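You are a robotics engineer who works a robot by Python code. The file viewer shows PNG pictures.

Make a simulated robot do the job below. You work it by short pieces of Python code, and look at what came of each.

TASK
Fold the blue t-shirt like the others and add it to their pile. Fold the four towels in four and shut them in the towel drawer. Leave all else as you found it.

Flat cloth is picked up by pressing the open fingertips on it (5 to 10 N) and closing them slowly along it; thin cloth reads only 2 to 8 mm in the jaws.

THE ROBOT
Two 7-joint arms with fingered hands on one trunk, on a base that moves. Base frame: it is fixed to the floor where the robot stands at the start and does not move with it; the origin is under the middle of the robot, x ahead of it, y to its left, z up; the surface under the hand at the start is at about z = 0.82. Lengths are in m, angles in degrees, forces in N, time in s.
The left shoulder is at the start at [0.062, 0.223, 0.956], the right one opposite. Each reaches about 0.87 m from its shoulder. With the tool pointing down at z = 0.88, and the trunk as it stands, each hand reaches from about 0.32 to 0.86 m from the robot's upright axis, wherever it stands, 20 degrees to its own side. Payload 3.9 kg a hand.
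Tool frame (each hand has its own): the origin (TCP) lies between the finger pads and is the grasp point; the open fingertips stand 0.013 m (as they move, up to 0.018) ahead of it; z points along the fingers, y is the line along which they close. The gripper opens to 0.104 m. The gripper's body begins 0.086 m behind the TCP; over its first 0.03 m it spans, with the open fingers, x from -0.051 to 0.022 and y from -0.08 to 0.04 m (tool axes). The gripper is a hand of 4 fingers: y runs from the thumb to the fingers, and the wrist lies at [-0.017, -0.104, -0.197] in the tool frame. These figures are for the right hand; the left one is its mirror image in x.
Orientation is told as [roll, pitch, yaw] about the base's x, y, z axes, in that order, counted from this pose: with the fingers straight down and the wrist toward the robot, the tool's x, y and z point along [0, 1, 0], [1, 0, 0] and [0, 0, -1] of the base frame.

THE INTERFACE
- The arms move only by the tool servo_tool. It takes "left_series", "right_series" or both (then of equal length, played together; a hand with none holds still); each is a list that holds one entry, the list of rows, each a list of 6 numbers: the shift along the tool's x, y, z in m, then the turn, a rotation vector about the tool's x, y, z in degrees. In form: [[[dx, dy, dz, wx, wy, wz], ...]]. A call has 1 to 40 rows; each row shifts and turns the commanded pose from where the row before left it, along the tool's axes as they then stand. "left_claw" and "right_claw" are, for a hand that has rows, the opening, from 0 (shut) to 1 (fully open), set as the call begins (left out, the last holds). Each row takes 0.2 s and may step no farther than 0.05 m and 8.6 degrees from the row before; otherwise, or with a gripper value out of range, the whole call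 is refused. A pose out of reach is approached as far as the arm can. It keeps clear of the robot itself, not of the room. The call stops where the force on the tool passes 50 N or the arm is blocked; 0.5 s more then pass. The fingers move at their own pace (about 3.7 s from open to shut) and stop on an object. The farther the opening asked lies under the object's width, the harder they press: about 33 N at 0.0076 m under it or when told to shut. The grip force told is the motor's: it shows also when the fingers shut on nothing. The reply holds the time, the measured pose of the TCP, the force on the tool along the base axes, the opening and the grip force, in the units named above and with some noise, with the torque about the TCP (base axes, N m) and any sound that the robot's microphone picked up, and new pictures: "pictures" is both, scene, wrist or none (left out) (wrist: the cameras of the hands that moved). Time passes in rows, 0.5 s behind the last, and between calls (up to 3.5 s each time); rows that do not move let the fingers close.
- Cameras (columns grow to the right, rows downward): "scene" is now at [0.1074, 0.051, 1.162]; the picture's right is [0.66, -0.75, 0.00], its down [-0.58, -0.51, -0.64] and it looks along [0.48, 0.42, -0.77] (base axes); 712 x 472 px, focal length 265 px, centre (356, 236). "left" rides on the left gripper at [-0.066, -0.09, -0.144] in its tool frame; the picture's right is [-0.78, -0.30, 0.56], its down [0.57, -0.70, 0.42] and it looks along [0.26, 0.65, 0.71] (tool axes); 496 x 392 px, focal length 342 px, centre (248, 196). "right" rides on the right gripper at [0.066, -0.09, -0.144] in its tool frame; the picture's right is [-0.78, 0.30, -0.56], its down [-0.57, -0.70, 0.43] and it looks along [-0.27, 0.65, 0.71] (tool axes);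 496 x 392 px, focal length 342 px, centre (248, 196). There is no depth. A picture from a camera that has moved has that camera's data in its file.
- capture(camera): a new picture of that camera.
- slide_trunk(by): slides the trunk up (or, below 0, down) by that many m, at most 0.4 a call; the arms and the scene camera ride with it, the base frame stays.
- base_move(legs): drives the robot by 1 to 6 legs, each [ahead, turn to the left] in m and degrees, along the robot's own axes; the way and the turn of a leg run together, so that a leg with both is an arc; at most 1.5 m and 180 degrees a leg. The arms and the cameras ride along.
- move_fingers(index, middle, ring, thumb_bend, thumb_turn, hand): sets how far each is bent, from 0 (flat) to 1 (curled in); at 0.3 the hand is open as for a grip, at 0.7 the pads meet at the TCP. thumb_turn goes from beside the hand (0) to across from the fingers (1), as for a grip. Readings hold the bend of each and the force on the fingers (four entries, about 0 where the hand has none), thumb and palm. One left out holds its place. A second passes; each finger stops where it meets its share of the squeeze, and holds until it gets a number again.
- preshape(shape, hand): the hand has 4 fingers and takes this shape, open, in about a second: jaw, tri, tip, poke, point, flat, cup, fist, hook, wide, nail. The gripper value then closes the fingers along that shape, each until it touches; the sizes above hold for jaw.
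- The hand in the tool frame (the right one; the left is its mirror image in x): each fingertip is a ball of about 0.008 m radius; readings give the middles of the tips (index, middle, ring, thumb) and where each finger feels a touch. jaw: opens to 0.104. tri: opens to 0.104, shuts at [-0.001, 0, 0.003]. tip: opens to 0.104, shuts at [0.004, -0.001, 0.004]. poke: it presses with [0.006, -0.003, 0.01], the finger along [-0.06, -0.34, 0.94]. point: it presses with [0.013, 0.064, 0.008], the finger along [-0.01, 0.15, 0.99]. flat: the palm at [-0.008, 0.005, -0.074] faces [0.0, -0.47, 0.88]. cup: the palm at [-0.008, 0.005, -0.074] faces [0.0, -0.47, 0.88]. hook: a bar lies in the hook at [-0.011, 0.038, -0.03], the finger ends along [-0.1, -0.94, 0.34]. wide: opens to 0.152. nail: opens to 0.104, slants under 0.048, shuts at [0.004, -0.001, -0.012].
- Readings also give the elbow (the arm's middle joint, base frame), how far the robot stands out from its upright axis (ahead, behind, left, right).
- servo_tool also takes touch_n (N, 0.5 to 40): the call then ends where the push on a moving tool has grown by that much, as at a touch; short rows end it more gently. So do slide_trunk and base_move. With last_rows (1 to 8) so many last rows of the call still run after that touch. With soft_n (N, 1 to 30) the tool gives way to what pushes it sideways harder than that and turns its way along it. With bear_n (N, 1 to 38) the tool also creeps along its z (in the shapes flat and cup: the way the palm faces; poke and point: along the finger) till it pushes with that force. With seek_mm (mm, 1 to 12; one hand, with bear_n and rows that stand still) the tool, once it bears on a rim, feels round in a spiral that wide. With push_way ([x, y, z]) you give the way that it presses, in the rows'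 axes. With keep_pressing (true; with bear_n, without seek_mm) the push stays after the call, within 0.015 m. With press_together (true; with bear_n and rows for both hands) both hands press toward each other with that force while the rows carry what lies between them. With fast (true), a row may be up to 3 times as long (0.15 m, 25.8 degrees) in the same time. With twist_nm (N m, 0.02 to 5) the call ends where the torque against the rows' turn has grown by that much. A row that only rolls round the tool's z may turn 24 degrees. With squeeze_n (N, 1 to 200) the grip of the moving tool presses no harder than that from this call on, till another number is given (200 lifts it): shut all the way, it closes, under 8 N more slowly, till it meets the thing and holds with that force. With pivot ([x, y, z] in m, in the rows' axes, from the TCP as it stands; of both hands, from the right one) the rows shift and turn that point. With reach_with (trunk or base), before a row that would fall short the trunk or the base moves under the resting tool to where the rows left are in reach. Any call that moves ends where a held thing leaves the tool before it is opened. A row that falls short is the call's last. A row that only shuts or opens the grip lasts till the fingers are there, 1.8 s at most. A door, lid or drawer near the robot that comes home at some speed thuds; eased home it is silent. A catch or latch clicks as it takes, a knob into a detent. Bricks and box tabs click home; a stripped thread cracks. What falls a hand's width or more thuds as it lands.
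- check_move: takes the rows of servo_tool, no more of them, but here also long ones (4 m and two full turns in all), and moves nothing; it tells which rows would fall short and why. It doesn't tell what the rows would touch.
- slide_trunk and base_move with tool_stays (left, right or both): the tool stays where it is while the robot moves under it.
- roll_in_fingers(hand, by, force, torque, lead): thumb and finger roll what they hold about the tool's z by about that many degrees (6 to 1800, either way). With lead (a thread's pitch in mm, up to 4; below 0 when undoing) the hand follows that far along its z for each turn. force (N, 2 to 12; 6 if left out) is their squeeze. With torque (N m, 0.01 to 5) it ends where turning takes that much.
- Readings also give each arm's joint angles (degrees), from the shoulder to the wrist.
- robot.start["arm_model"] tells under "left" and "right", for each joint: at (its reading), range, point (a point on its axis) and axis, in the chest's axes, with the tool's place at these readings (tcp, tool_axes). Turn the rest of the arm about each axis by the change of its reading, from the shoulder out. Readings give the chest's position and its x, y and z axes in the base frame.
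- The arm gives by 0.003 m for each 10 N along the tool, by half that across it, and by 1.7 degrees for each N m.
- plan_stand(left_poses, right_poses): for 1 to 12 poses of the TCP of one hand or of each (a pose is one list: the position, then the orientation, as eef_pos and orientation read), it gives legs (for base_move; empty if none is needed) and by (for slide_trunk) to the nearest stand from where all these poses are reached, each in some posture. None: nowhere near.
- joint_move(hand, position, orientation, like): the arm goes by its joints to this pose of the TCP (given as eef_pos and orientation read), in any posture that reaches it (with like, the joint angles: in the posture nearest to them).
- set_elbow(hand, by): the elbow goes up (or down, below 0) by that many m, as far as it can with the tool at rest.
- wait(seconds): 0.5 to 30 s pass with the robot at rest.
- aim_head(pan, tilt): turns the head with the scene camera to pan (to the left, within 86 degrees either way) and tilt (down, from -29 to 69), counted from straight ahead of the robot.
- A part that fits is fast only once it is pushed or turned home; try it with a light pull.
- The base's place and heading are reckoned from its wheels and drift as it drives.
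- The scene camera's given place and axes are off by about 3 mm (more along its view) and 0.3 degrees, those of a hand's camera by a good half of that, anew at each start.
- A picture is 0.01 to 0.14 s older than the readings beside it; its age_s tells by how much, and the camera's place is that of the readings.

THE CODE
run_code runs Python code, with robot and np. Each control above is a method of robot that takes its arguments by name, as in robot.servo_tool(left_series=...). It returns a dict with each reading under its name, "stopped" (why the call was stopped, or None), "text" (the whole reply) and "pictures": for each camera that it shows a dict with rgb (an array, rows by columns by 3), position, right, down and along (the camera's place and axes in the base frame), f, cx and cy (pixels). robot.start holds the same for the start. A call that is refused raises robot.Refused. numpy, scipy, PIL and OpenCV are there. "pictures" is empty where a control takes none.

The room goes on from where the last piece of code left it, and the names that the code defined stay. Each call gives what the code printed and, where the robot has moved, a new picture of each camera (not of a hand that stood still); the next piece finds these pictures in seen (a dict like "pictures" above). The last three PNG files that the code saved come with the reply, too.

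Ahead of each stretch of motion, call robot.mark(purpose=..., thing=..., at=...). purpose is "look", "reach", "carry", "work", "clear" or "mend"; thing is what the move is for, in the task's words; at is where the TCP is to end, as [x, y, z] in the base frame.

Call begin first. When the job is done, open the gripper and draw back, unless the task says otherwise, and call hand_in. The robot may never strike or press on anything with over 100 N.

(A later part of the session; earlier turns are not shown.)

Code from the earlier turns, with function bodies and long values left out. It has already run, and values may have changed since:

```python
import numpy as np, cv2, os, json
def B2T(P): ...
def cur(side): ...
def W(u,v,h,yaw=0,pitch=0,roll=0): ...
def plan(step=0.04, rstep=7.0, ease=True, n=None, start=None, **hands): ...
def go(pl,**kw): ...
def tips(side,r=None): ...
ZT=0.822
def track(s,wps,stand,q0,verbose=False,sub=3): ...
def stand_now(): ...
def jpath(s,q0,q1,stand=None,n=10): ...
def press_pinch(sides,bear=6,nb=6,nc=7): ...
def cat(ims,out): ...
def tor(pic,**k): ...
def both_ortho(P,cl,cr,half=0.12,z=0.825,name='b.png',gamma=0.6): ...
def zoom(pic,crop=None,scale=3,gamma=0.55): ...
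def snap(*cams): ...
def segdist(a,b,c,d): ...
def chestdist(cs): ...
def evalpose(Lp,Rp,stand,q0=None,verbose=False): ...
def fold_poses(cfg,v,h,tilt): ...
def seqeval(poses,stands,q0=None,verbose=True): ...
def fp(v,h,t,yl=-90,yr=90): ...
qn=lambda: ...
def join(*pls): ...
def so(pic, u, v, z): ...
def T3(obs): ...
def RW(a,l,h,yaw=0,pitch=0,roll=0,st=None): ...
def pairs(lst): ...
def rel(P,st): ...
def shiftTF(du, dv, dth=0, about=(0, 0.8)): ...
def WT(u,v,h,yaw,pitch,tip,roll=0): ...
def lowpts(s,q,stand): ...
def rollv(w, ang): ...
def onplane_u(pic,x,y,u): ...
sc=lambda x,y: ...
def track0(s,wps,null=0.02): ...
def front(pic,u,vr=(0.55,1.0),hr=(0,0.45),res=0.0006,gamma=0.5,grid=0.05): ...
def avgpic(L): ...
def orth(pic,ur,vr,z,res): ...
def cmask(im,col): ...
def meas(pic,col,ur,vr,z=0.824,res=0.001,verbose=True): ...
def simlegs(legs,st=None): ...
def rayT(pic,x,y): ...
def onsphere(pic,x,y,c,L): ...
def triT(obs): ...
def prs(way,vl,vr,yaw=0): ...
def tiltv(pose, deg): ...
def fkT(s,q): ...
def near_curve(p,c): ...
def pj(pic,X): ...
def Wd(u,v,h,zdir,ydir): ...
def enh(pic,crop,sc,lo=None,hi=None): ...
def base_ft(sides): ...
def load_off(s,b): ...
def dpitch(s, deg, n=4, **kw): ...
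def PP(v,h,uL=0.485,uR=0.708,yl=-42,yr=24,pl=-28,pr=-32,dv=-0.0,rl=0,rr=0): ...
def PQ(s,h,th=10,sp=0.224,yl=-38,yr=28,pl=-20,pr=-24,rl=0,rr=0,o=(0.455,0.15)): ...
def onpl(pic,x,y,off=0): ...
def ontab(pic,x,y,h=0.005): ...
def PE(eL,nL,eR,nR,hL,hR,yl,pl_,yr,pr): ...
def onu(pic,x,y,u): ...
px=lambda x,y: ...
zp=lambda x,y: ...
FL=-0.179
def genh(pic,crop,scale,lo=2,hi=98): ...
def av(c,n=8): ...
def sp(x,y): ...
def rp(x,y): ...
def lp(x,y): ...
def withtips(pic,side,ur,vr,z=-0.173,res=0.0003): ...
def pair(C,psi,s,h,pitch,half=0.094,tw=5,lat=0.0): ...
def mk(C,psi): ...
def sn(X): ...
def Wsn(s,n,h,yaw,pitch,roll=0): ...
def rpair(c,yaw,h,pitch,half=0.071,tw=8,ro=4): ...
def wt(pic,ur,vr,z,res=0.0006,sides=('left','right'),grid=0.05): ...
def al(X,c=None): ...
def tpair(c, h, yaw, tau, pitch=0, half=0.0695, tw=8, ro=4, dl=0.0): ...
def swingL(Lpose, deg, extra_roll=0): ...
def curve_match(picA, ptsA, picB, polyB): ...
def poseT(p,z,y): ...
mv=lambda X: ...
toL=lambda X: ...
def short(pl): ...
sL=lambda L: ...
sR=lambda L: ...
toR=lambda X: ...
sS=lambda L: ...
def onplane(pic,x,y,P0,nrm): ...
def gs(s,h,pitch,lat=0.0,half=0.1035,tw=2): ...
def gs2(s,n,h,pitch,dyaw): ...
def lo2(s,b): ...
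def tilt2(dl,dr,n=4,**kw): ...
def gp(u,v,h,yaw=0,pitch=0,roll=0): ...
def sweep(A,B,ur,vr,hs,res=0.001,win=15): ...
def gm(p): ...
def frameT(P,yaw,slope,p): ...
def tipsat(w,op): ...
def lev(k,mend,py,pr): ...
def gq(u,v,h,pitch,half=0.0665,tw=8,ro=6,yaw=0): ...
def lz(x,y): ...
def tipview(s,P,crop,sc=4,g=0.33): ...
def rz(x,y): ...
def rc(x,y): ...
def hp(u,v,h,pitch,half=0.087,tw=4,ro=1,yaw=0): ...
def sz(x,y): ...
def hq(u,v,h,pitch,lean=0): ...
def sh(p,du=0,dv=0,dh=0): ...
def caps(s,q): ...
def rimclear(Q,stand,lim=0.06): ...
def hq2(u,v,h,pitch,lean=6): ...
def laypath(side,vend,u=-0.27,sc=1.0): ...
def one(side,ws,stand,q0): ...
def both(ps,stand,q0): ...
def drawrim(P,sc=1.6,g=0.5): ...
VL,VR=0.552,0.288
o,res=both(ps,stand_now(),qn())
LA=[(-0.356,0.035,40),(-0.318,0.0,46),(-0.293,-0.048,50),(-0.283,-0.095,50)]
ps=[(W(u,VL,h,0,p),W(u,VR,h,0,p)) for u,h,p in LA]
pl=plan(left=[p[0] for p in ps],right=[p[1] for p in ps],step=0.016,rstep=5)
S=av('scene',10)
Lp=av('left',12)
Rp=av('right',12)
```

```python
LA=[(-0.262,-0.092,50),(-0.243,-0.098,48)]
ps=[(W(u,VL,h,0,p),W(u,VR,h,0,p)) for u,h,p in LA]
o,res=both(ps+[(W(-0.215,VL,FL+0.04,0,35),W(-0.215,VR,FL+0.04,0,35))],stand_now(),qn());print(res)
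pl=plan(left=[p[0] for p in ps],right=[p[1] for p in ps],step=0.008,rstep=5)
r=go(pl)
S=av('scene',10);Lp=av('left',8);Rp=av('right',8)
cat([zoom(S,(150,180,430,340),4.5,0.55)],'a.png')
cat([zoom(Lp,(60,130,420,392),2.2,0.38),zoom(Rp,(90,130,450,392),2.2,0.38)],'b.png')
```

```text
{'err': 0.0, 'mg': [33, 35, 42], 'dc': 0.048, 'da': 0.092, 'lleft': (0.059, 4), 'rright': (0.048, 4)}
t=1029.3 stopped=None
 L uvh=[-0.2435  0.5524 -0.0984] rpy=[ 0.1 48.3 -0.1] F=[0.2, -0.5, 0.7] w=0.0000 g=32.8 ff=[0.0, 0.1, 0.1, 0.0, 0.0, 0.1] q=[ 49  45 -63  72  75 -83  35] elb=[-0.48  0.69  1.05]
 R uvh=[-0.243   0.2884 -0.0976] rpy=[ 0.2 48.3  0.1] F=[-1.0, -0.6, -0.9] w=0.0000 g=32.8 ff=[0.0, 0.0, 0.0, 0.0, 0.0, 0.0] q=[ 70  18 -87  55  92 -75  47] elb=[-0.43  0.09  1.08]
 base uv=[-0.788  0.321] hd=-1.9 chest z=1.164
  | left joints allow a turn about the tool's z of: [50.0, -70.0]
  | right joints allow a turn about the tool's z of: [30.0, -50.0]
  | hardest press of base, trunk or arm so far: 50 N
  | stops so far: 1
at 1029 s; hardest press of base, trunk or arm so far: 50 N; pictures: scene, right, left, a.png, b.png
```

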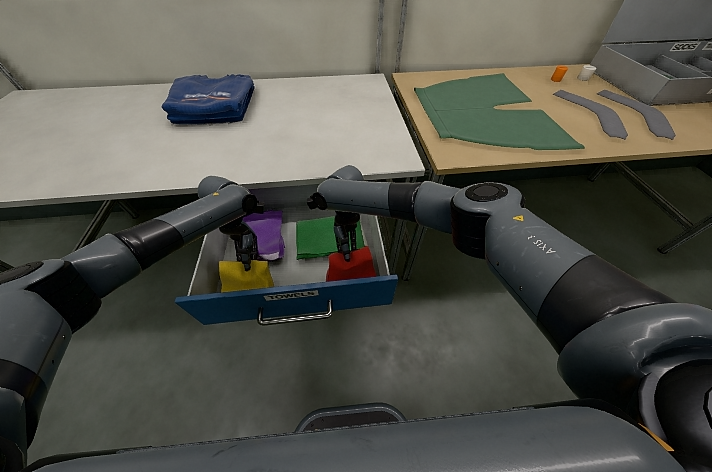

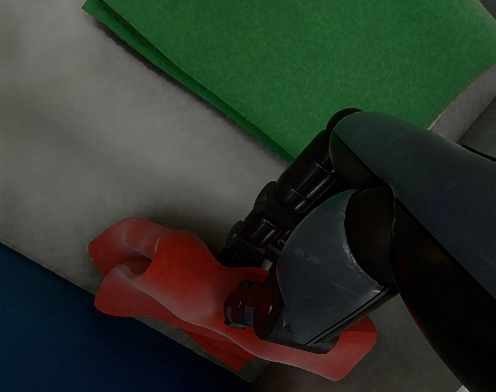

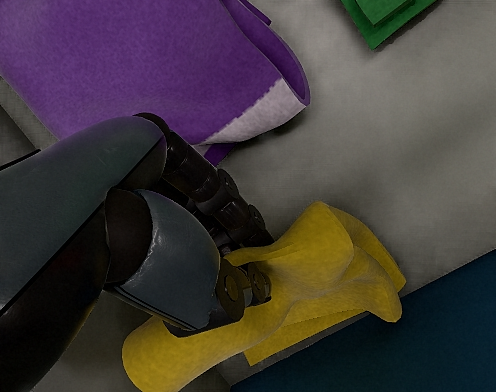

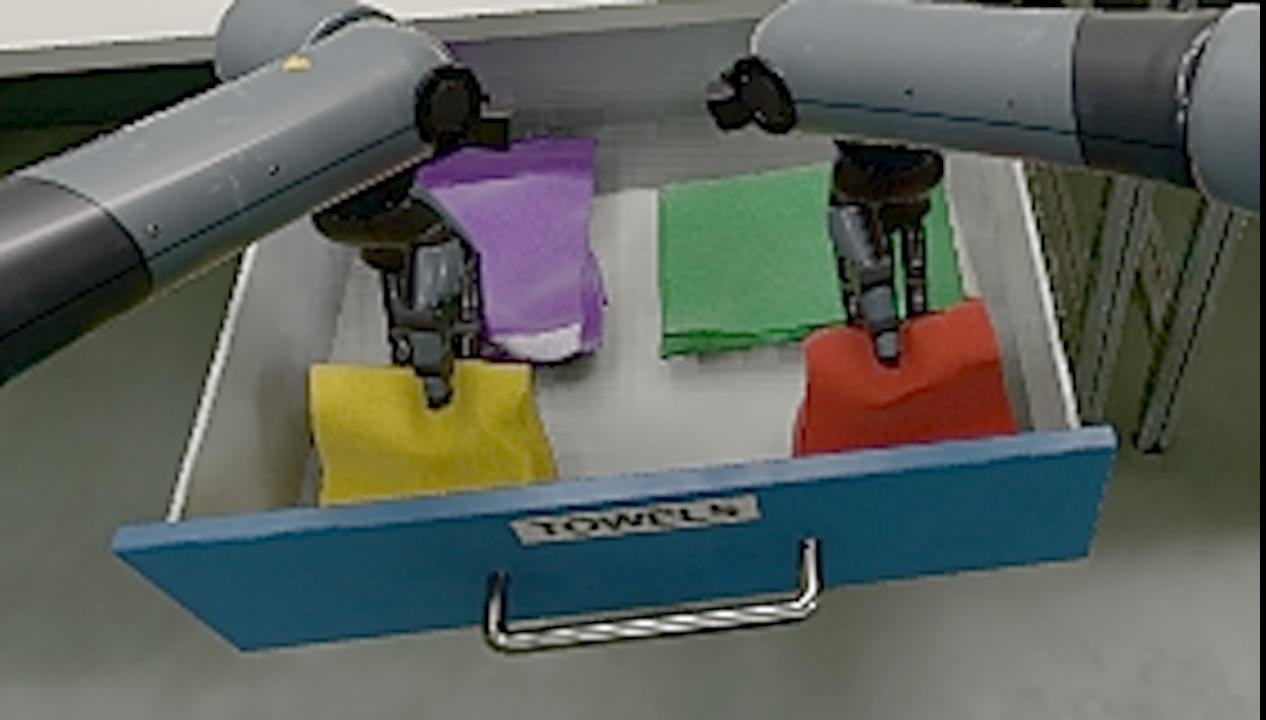

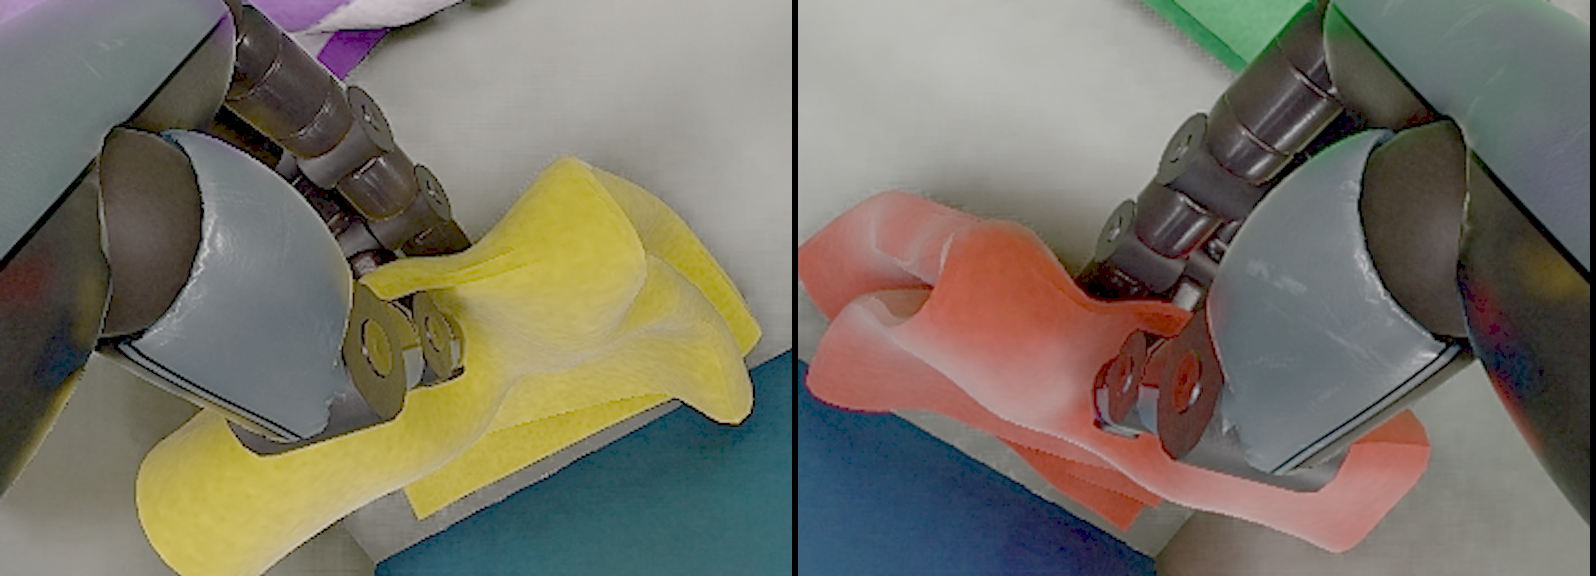

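```python
LA=[(-0.227,-0.113,45),(-0.215,-0.132,39),(-0.209,FL+0.032,33)]
ps=[(W(u,VL,h,0,p),W(u,VR,h,0,p)) for u,h,p in LA]
o,res=both(ps,stand_now(),qn());print(res)
pl=plan(left=[p[0] for p in ps],right=[p[1] for p in ps],step=0.009,rstep=3)
r=go(pl)
S=av('scene',10);Lp=av('left',8);Rp=av('right',8)
cat([zoom(S,(150,180,430,340),4.5,0.55)],'a.png')
cat([zoom(Lp,None,1.6,0.4),zoom(Rp,None,1.6,0.4)],'b.png')
```

```text
{'err': 0.0, 'mg': [37, 38, 41], 'dc': 0.043, 'da': 0.092, 'lleft': (0.059, 4), 'rright': (0.051, 4)}
t=1031.5 stopped=None
 L uvh=[-0.2091  0.5518 -0.1463] rpy=[ 0.  33.2 -0.2] F=[0.1, -0.6, 0.9] w=0.0000 g=33.0 ff=[0.1, 0.0, 0.0, 0.0, 0.0, 0.0] q=[ 45  45 -66  73  64 -66  39] elb=[-0.49  0.69  1.03]
 R uvh=[-0.2089  0.2874 -0.1469] rpy=[ 0.  32.9 -0.2] F=[-1.3, -0.8, -0.1] w=0.0000 g=33.5 ff=[0.1, 0.1, 0.0, 0.1, 0.0, 0.0] q=[ 68  18 -94  58  79 -58  56] elb=[-0.44  0.08  1.06]
 base uv=[-0.788  0.321] hd=-1.9 chest z=1.164
  | left joints allow a turn about the tool's z of: [50.0, -70.0]
  | right joints allow a turn about the tool's z of: [30.0, -50.0]
  | hardest press of base, trunk or arm so far: 50 N
  | stops so far: 1
at 1032 s; hardest press of base, trunk or arm so far: 50 N; pictures: scene, right, left, a.png, b.png
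```

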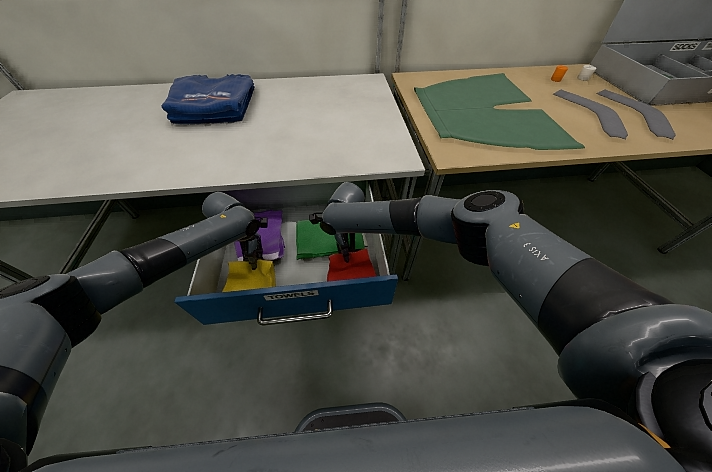

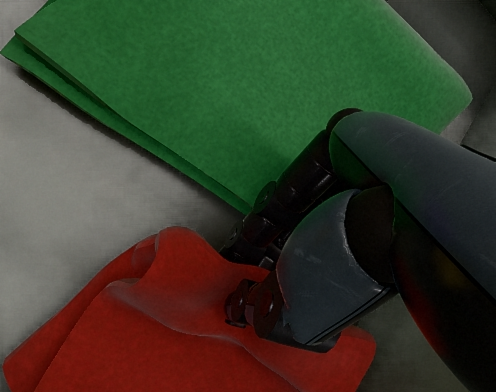

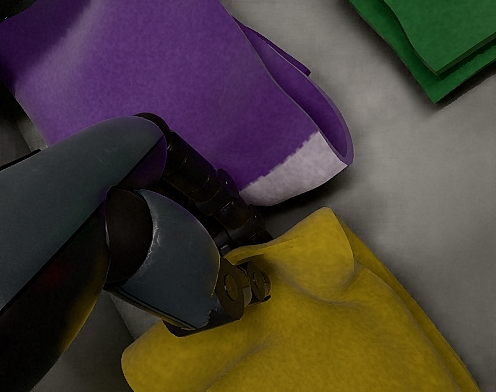

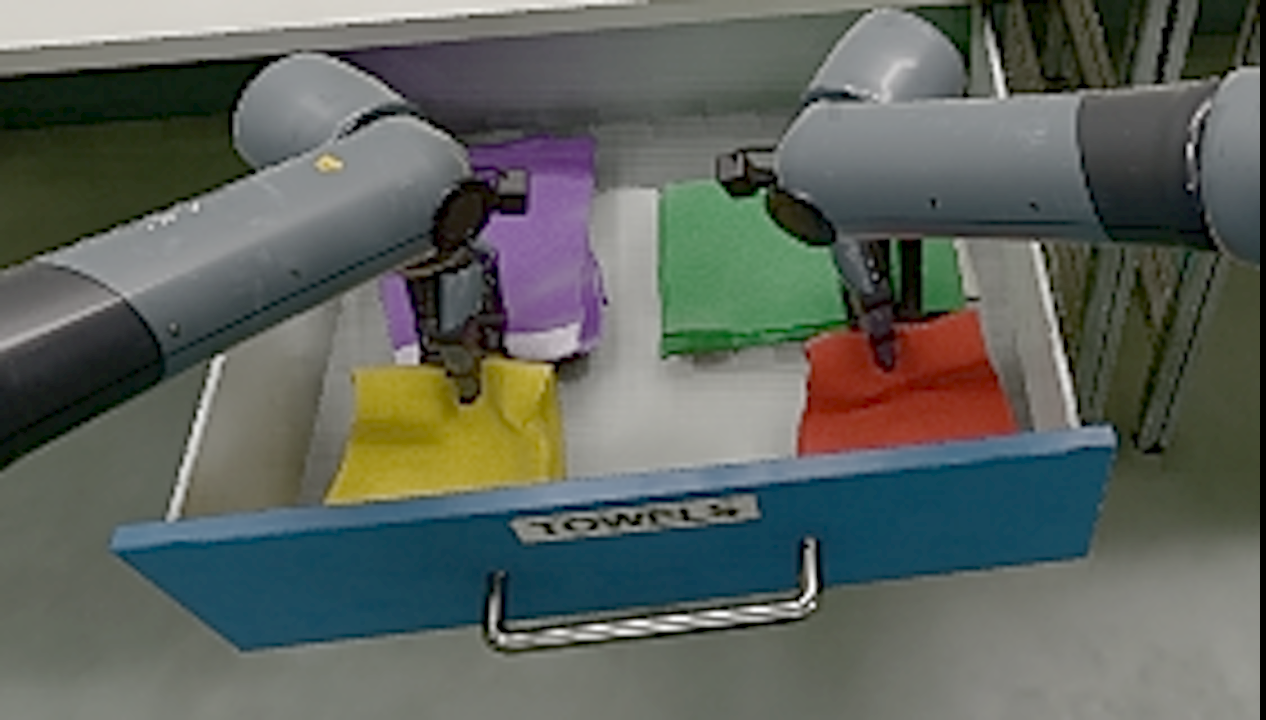

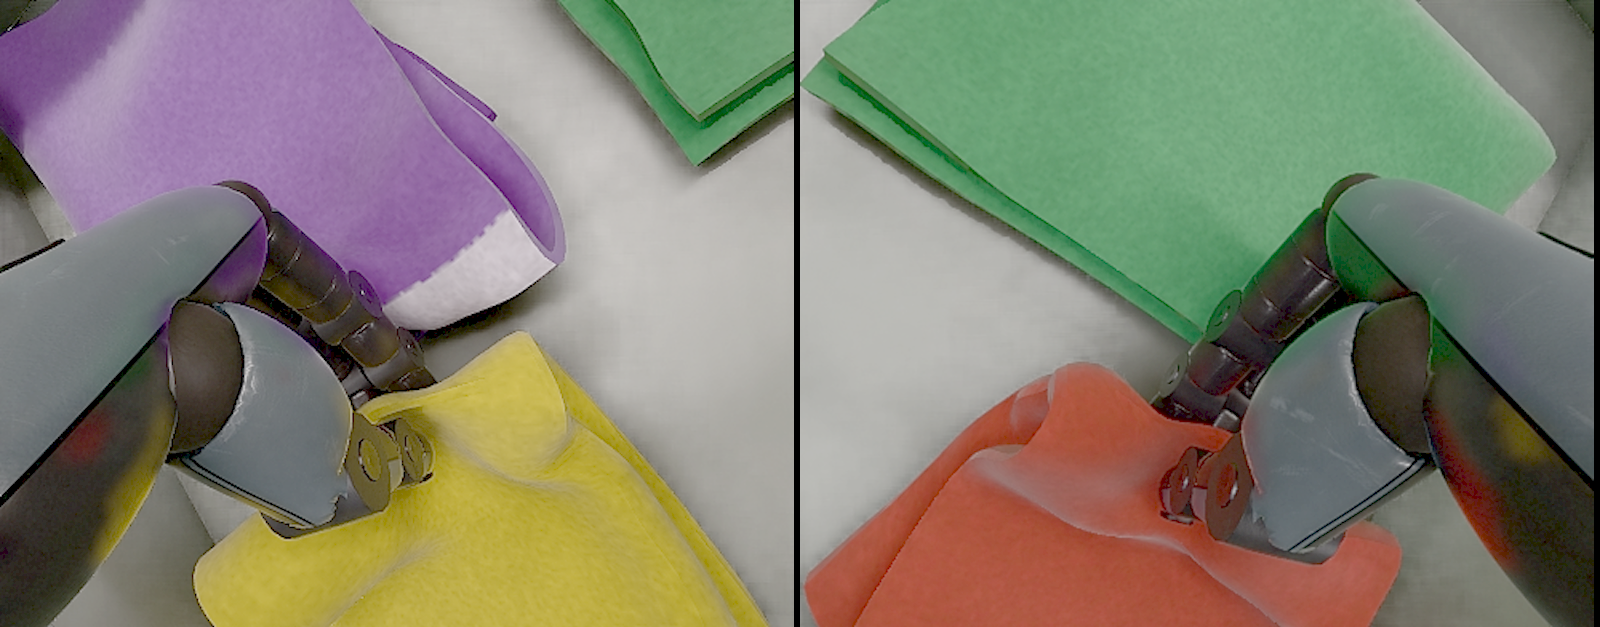

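```python
robot.mark(purpose='clear',thing='yellow and red towels',at=list(map(float,W(-0.22,VR,0.0)[0])))
LA=[(-0.206,FL+0.040,31),(-0.201,FL+0.052,29)]
ps=[(W(u,VL,h,0,p),W(u,VR,h,0,p)) for u,h,p in LA]
pl1=plan(left=[p[0] for p in ps],right=[p[1] for p in ps],n=7,ease=False)
LB=[(-0.192,FL+0.08,26),(-0.20,FL+0.14,22),(-0.22,0.02,22)]
ps2=[(W(u,VL,h,0,p),W(u,VR,h,0,p)) for u,h,p in LB]
o,res=both(ps+ps2,stand_now(),qn());print(res)
pl2=plan(left=[p[0] for p in ps2],right=[p[1] for p in ps2],step=0.022,start={'left':ps[-1][0],'right':ps[-1][1]})
r=go(join(pl1,pl2),lc=0.42,rc=0.42)
S=av('scene',10);Lp=av('left',8);Rp=av('right',8)
cat([zoom(S,(150,180,430,340),4.5,0.55)],'a.png')
cat([zoom(Lp,None,1.6,0.4),zoom(Rp,None,1.6,0.4)],'b.png')
```

```text
{'err': 0.0, 'mg': [43, 45, 49, 47, 36], 'dc': 0.05, 'da': 0.092, 'lleft': (0.056, 4), 'rright': (0.054, 5)}
t=1035.2 stopped=None
 L uvh=[-0.2204  0.552   0.0202] rpy=[ 0.2 21.8  0.2] F=[0.1, -0.5, 0.7] w=0.0444 g=0.0 ff=[0.0, 0.0, 0.0, 0.1, 0.0, 0.0] q=[ 45  66 -56 108  62 -74  53] elb=[-0.53  0.77  1.1 ]
 R uvh=[-0.2199  0.2877  0.02  ] rpy=[ 0.  22.3 -0.3] F=[-0.9, -0.7, -0.4] w=0.0435 g=0.0 ff=[0.0, 0.0, 0.0, 0.0, 0.0, 0.0] q=[ 80  41 -90  97  71 -67  76] elb=[-0.44 -0.01  1.16]
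 base uv=[-0.788  0.321] hd=-1.9 chest z=1.164
  | left joints allow a turn about the tool's z of: [120.0, -130.0]
  | right joints allow a turn about the tool's z of: [90.0, -110.0]
  | hardest press of base, trunk or arm so far: 50 N
  | stops so far: 1
at 1035 s; hardest press of base, trunk or arm so far: 50 N; pictures: scene, right, left, a.png, b.png
```

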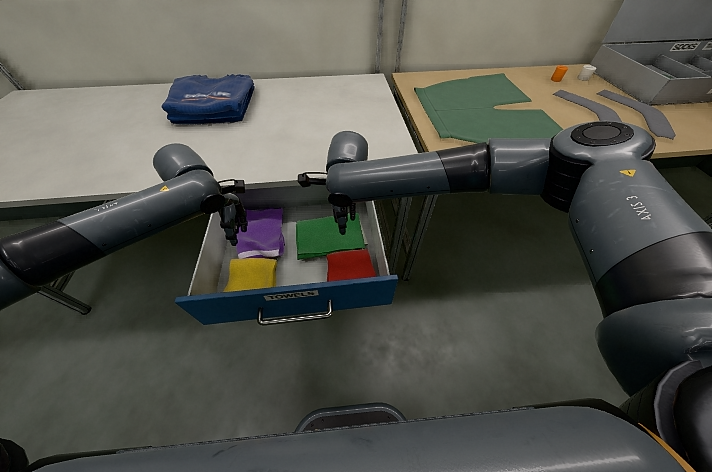

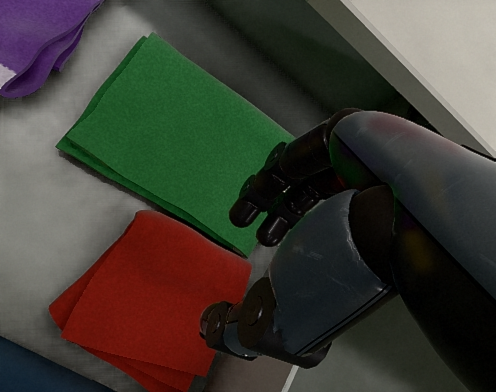

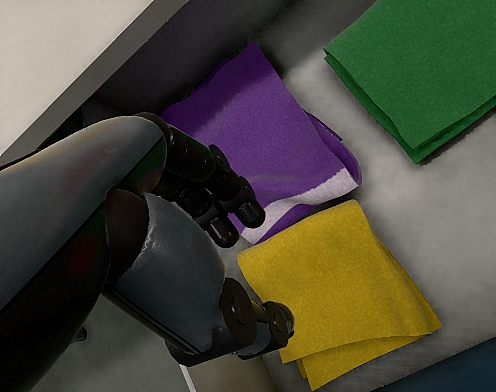

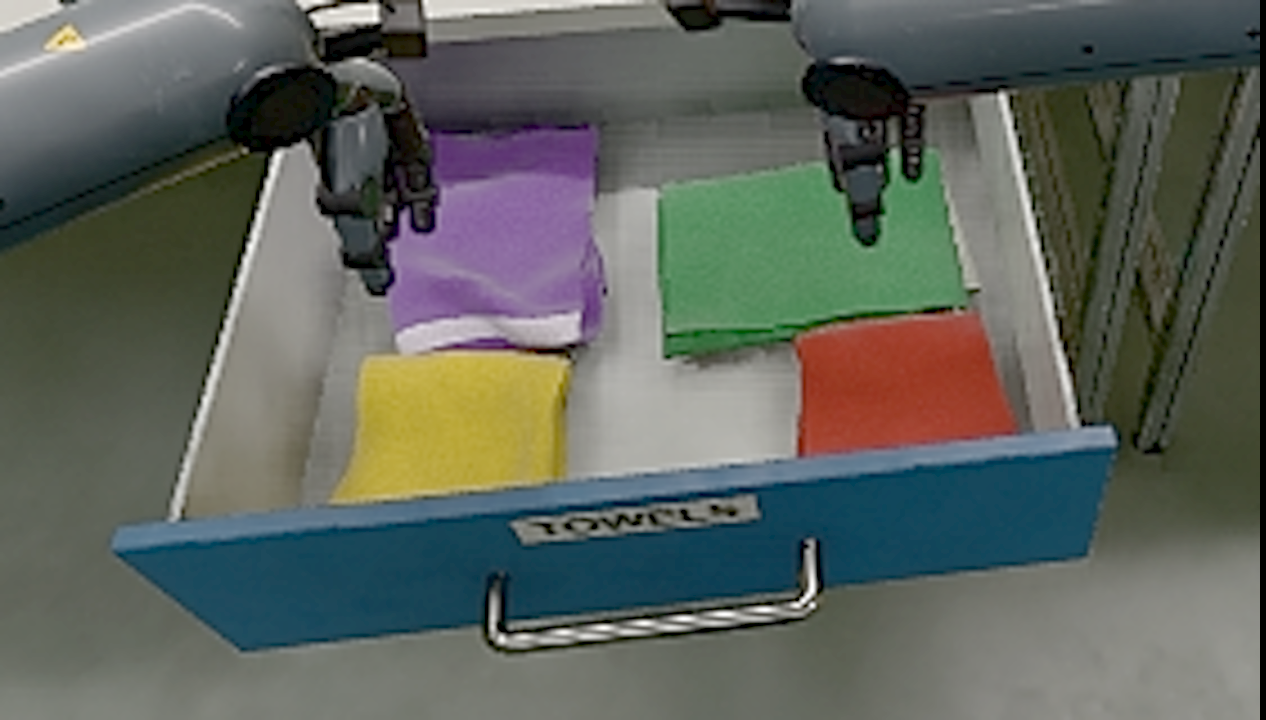

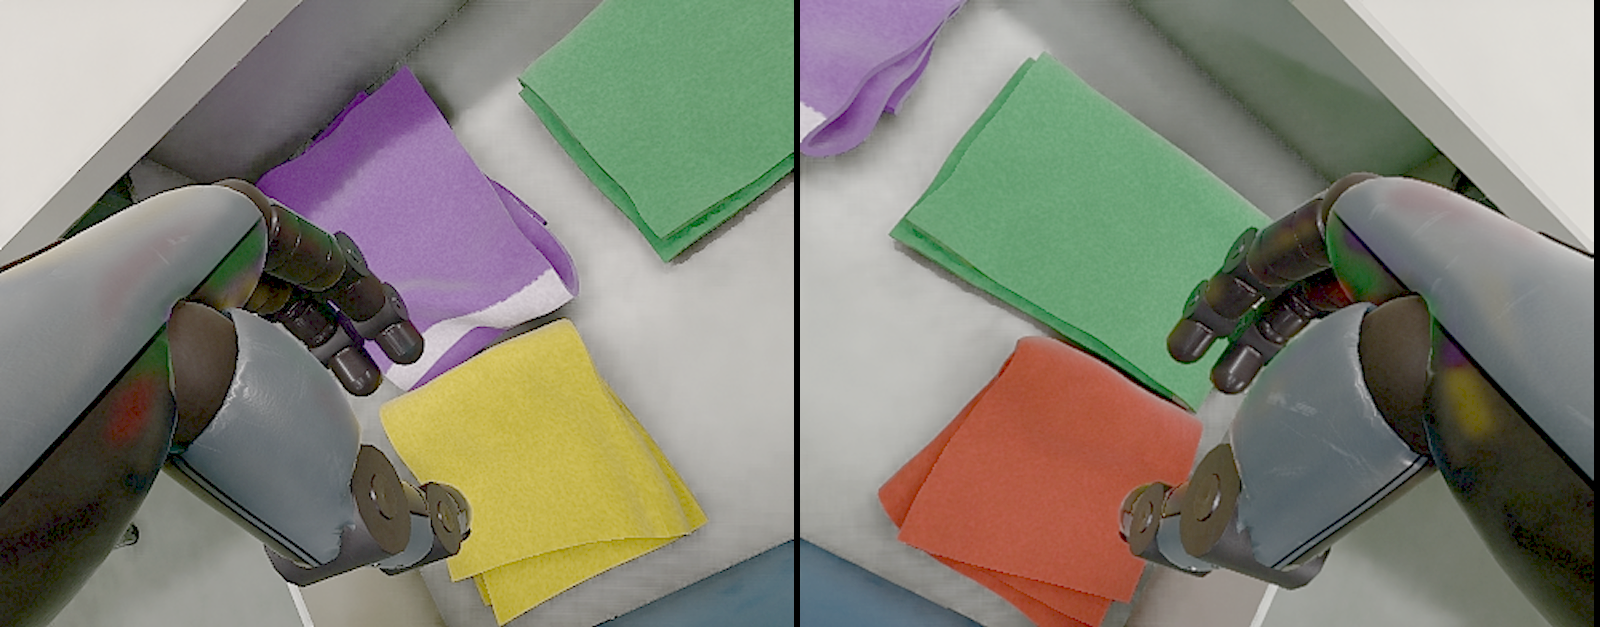

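```python
Lp=av('left',16);Rp=av('right',16);S=av('scene',16)
a=tor(Lp,ur=(-0.37,0.08),vr=(0.40,0.70),z=ZT+FL+0.012,res=0.0005,gamma=0.45,grid=0.05)
b_=tor(Rp,ur=(-0.37,0.08),vr=(0.16,0.56),z=ZT+FL+0.012,res=0.0005,gamma=0.45,grid=0.05)
cat([a,b_],'a.png')
cat([zoom(Lp,(140,20,400,260),3.6,0.42),zoom(Rp,(0,0,130,120),5,0.42)],'b.png')
```

```text
at 1035 s; hardest press of base, trunk or arm so far: 50 N; pictures: a.png, b.png
```

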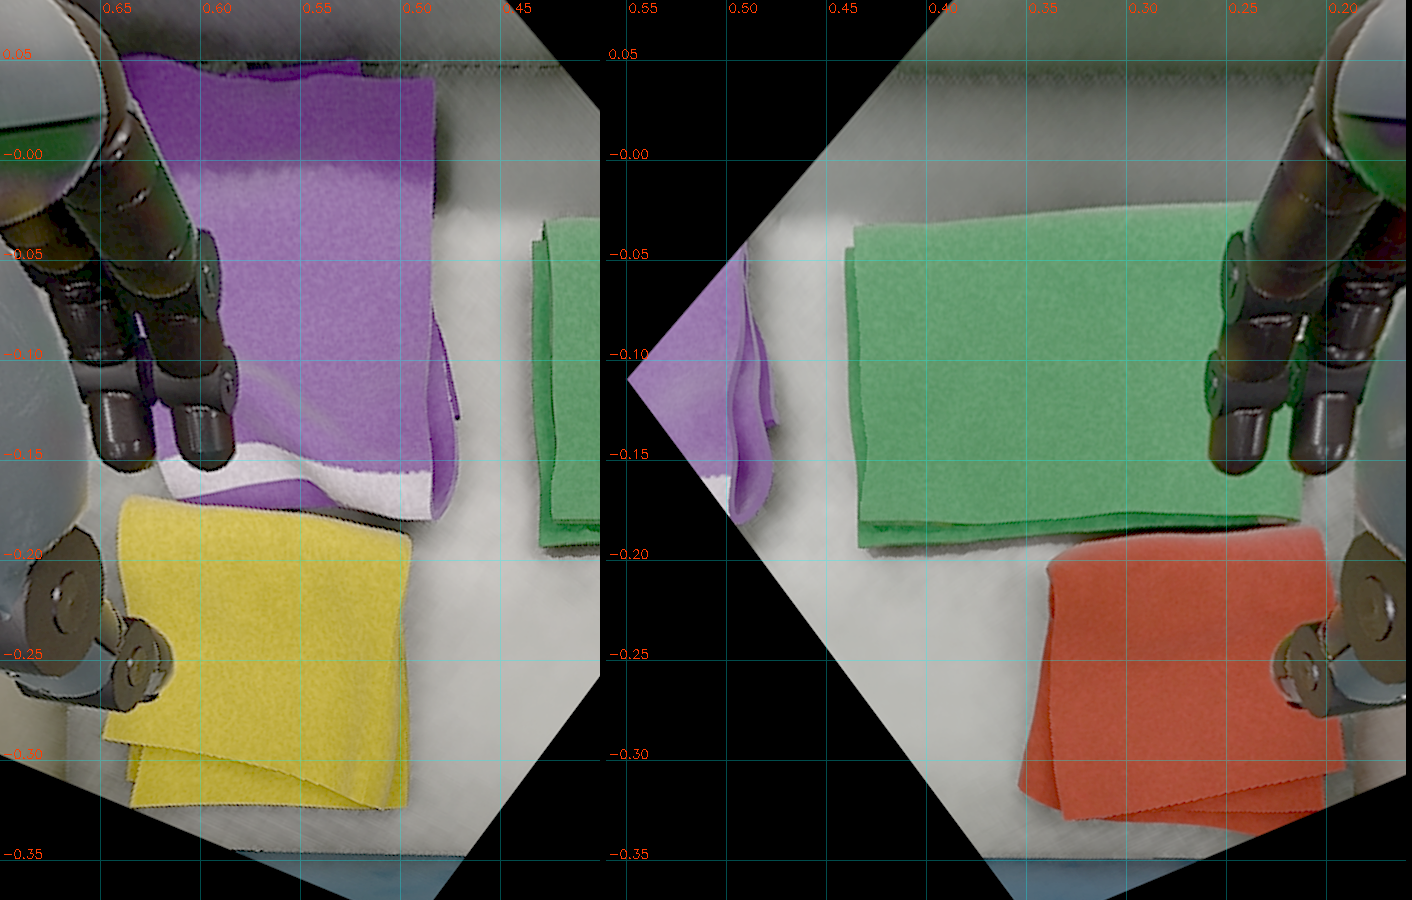

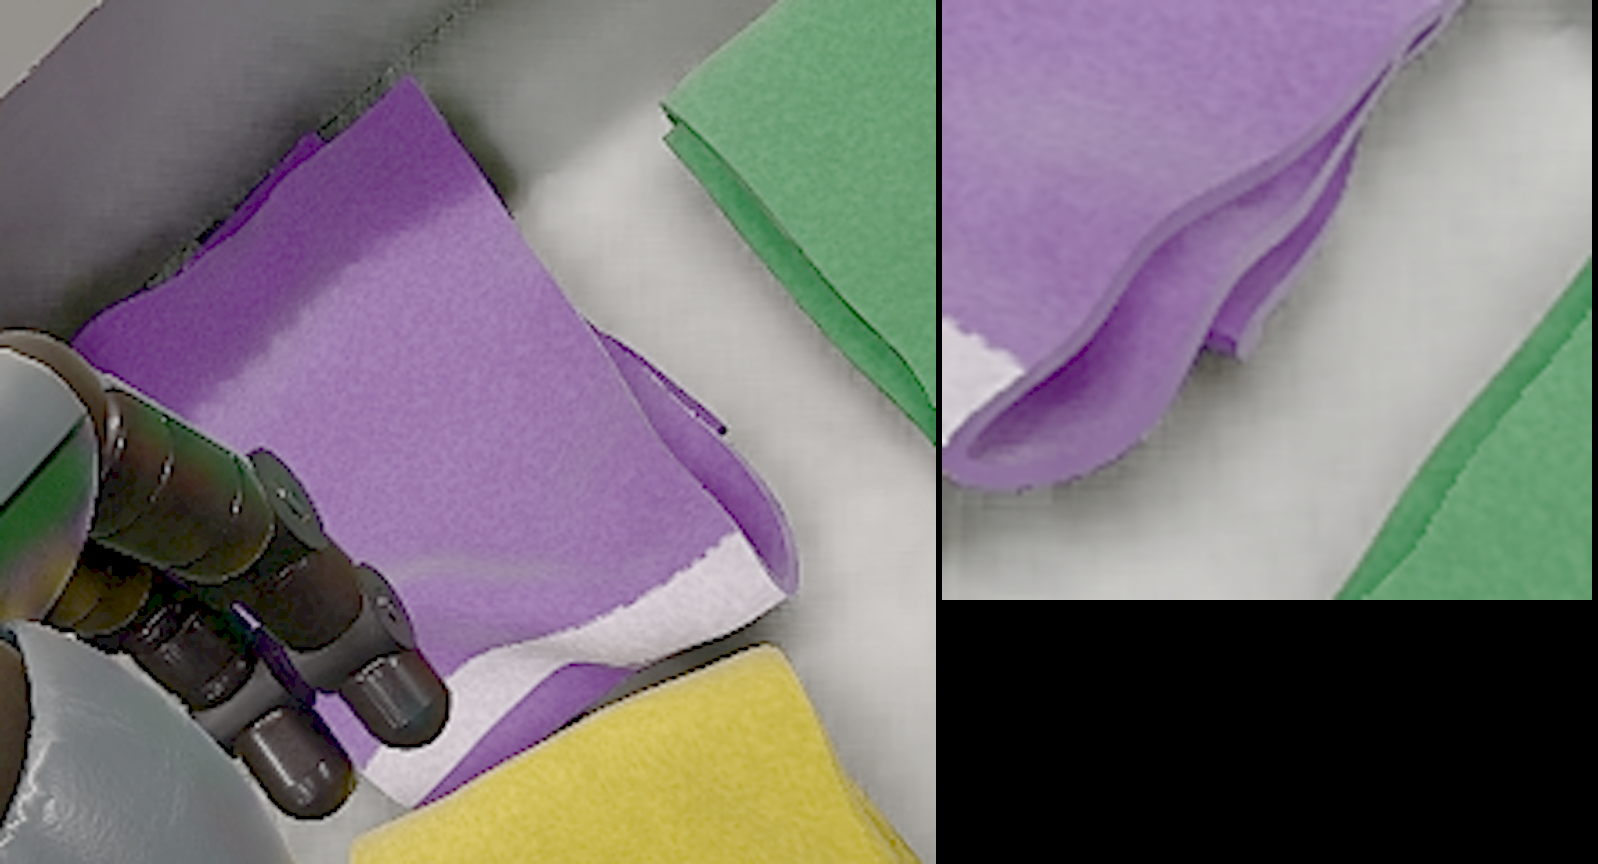

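```python
def vcam(side,pose):
    p,R=pose;m=1 if side=='right' else -1
    pos=p+R@np.array([0.066*m,-0.09,-0.144])
    rt=np.array([-0.78,0.30*m,-0.56*m]);dn=np.array([-0.57*m,-0.70,0.43]);al=np.array([-0.27*m,0.65,0.71])
    return dict(position=pos,right=R@rt,down=R@dn,along=R@al,f=342,cx=248,cy=196,rgb=(Rp if side=='right' else Lp)['rgb'])
edge=[np.array([u,0.478,FL+0.012]) for u in np.linspace(-0.18,0.05,6)]
for c in [(-0.2,0.30,-0.04,45,0),(-0.16,0.32,-0.07,45,-5),(-0.15,0.35,-0.09,50,-10),(-0.13,0.36,-0.09,55,-15),(-0.12,0.38,-0.11,50,-15),(-0.14,0.38,-0.11,40,-20)]:
    w=W(*c);P=vcam('right',w);cp=B2T(P['position'])-[0,0,ZT]
    o,res=one('right',[w],stand_now(),qn())
    d=edge[4]-cp
    print(c,np.round(cp,3),'elev',round(np.degrees(np.arctan2(-d[2],np.hypot(d[0],d[1])))),[pj(P,X).round().astype(int).tolist() for X in edge],res)
```

```text
(-0.2, 0.3, -0.04, 45, 0) [-0.31   0.283  0.104] elev 36 [[125, 123], [169, 125], [206, 127], [237, 128], [265, 129], [289, 131]] {'err': 0.0, 'mg': 47, 'dc': 0.082}
(-0.16, 0.32, -0.07, 45, -5) [-0.279  0.294  0.066] elev 35 [[84, 132], [138, 135], [182, 138], [219, 140], [249, 142], [275, 144]] {'err': 0.0, 'mg': 60, 'dc': 0.072}
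(-0.15, 0.35, -0.09, 50, -10) [-0.274  0.305  0.036] elev 32 [[94, 156], [151, 163], [196, 168], [233, 172], [264, 176], [290, 179]] {'err': 0.0, 'mg': 54, 'dc': 0.064}
(-0.13, 0.36, -0.09, 55, -15) [-0.255  0.296  0.026] elev 31 [[73, 171], [135, 182], [183, 191], [223, 198], [256, 204], [283, 209]] {'err': 0.0, 'mg': 42, 'dc': 0.061}
(-0.12, 0.38, -0.11, 50, -15) [-0.25   0.327  0.006] elev 30 [[56, 176], [127, 184], [181, 189], [224, 194], [258, 197], [286, 200]] {'err': 0.0, 'mg': 43, 'dc': 0.05, 'rfront': (0.058, 3)}
(-0.14, 0.38, -0.11, 40, -20) [-0.285  0.345 -0.005] elev 27 [[58, 195], [125, 193], [173, 192], [210, 192], [240, 191], [263, 190]] {'err': 0.0, 'mg': 45, 'dc': 0.048, 'rfront': (0.015, 2), 'rright': (0.032, 2)}
at 1035 s; hardest press of base, trunk or arm so far: 50 N; pictures: none, as the robot has not moved
```

```python
g=W(-0.165,0.32,-0.07,46,-5)
robot.mark(purpose='look',thing='purple towel',at=list(map(float,g[0])))
o,res=both([(cur('left'),W(-0.19,0.30,-0.02,23,8)),(cur('left'),g)],stand_now(),qn());print(res)
r=go(plan(right=[g],step=0.025,rstep=7))
Rp2=av('right',20)
cat([zoom(Rp2,(40,40,340,200),5,0.45)],'a.png')
```

```text
{'err': 0.0, 'mg': [36, 36], 'dc': 0.073, 'da': 0.123}
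t=1037.8 stopped=None
 L uvh=[-0.2205  0.5522  0.0198] rpy=[ 0.2 21.9  0.2] F=[-0.1, -0.3, 0.5] w=0.0444 g=0.1 ff=[0.0, 0.1, 0.0, 0.0, 0.1, 0.1] q=[ 45  66 -56 108  62 -74  53] elb=[-0.53  0.77  1.1 ]
 R uvh=[-0.1643  0.3209 -0.0698] rpy=[-0.3 -5.2 46.3] F=[-1.1, -0.9, -0.6] w=0.0435 g=0.0 ff=[0.0, 0.0, 0.1, 0.1, 0.1, 0.0] q=[ 69  38 -98  84  45 -20  45] elb=[-0.45 -0.01  1.1 ]
 base uv=[-0.788  0.321] hd=-1.9 chest z=1.163
  | right joints allow a turn about the tool's z of: [130.0, -10.0]
  | hardest press of base, trunk or arm so far: 50 N
  | stops so far: 1
at 1038 s; hardest press of base, trunk or arm so far: 50 N; pictures: scene, right, a.png
```

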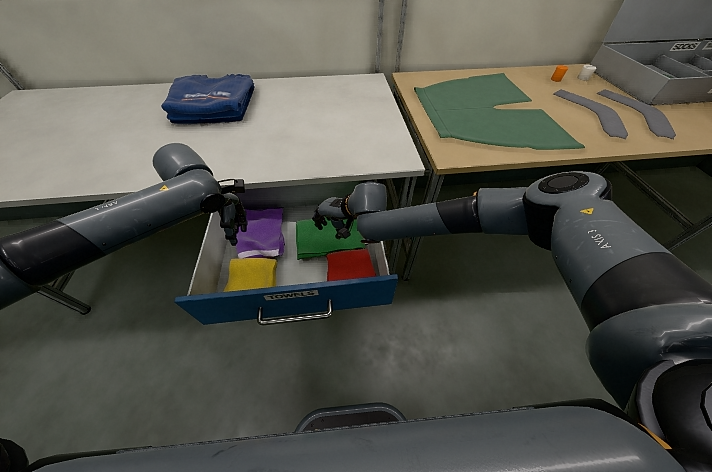

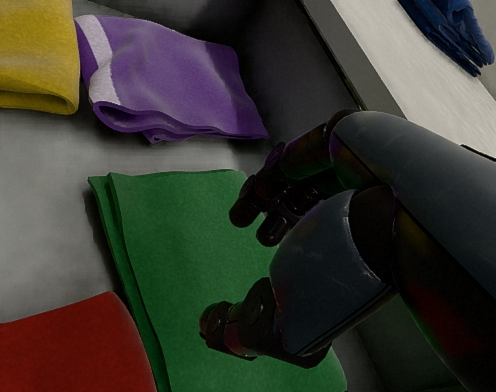

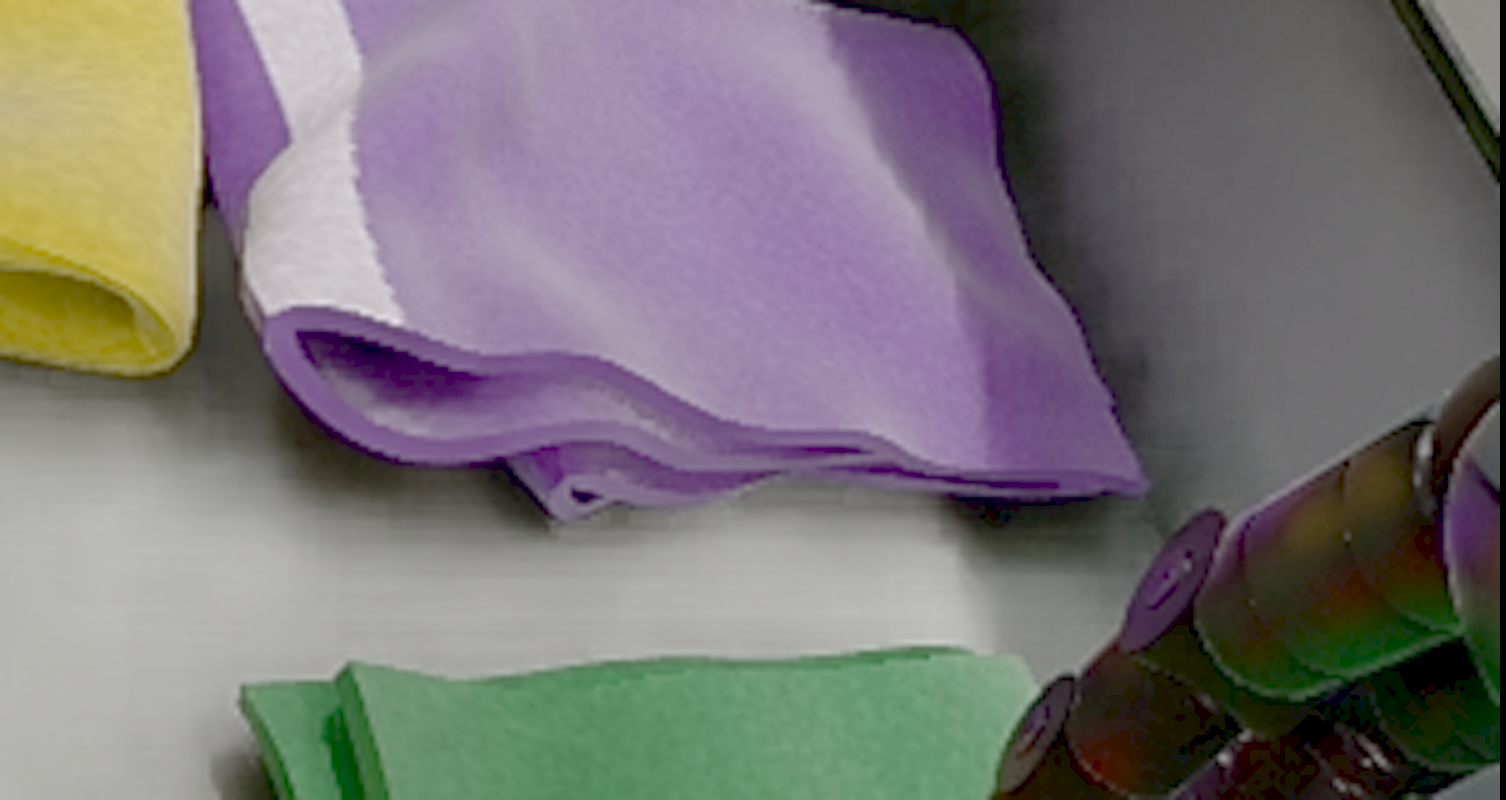

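```python
Lp=av('left',40);Rp2=av('right',40)
def stretch(im,lo=1,hi=99.5,g=0.6):
    im=im.astype(float);a,b_=np.percentile(im,[lo,hi]);return (255*np.clip((im-a)/(b_-a),0,1)**g).astype(np.uint8)
cat([stretch(zoom(Lp,(150,25,290,135),9,1.0),g=0.5)],'a.png')
cat([stretch(zoom(Rp2,(170,20,300,165),7,1.0),g=0.45)],'b.png')
```

```text
at 1038 s; hardest press of base, trunk or arm so far: 50 N; pictures: a.png, b.png
```

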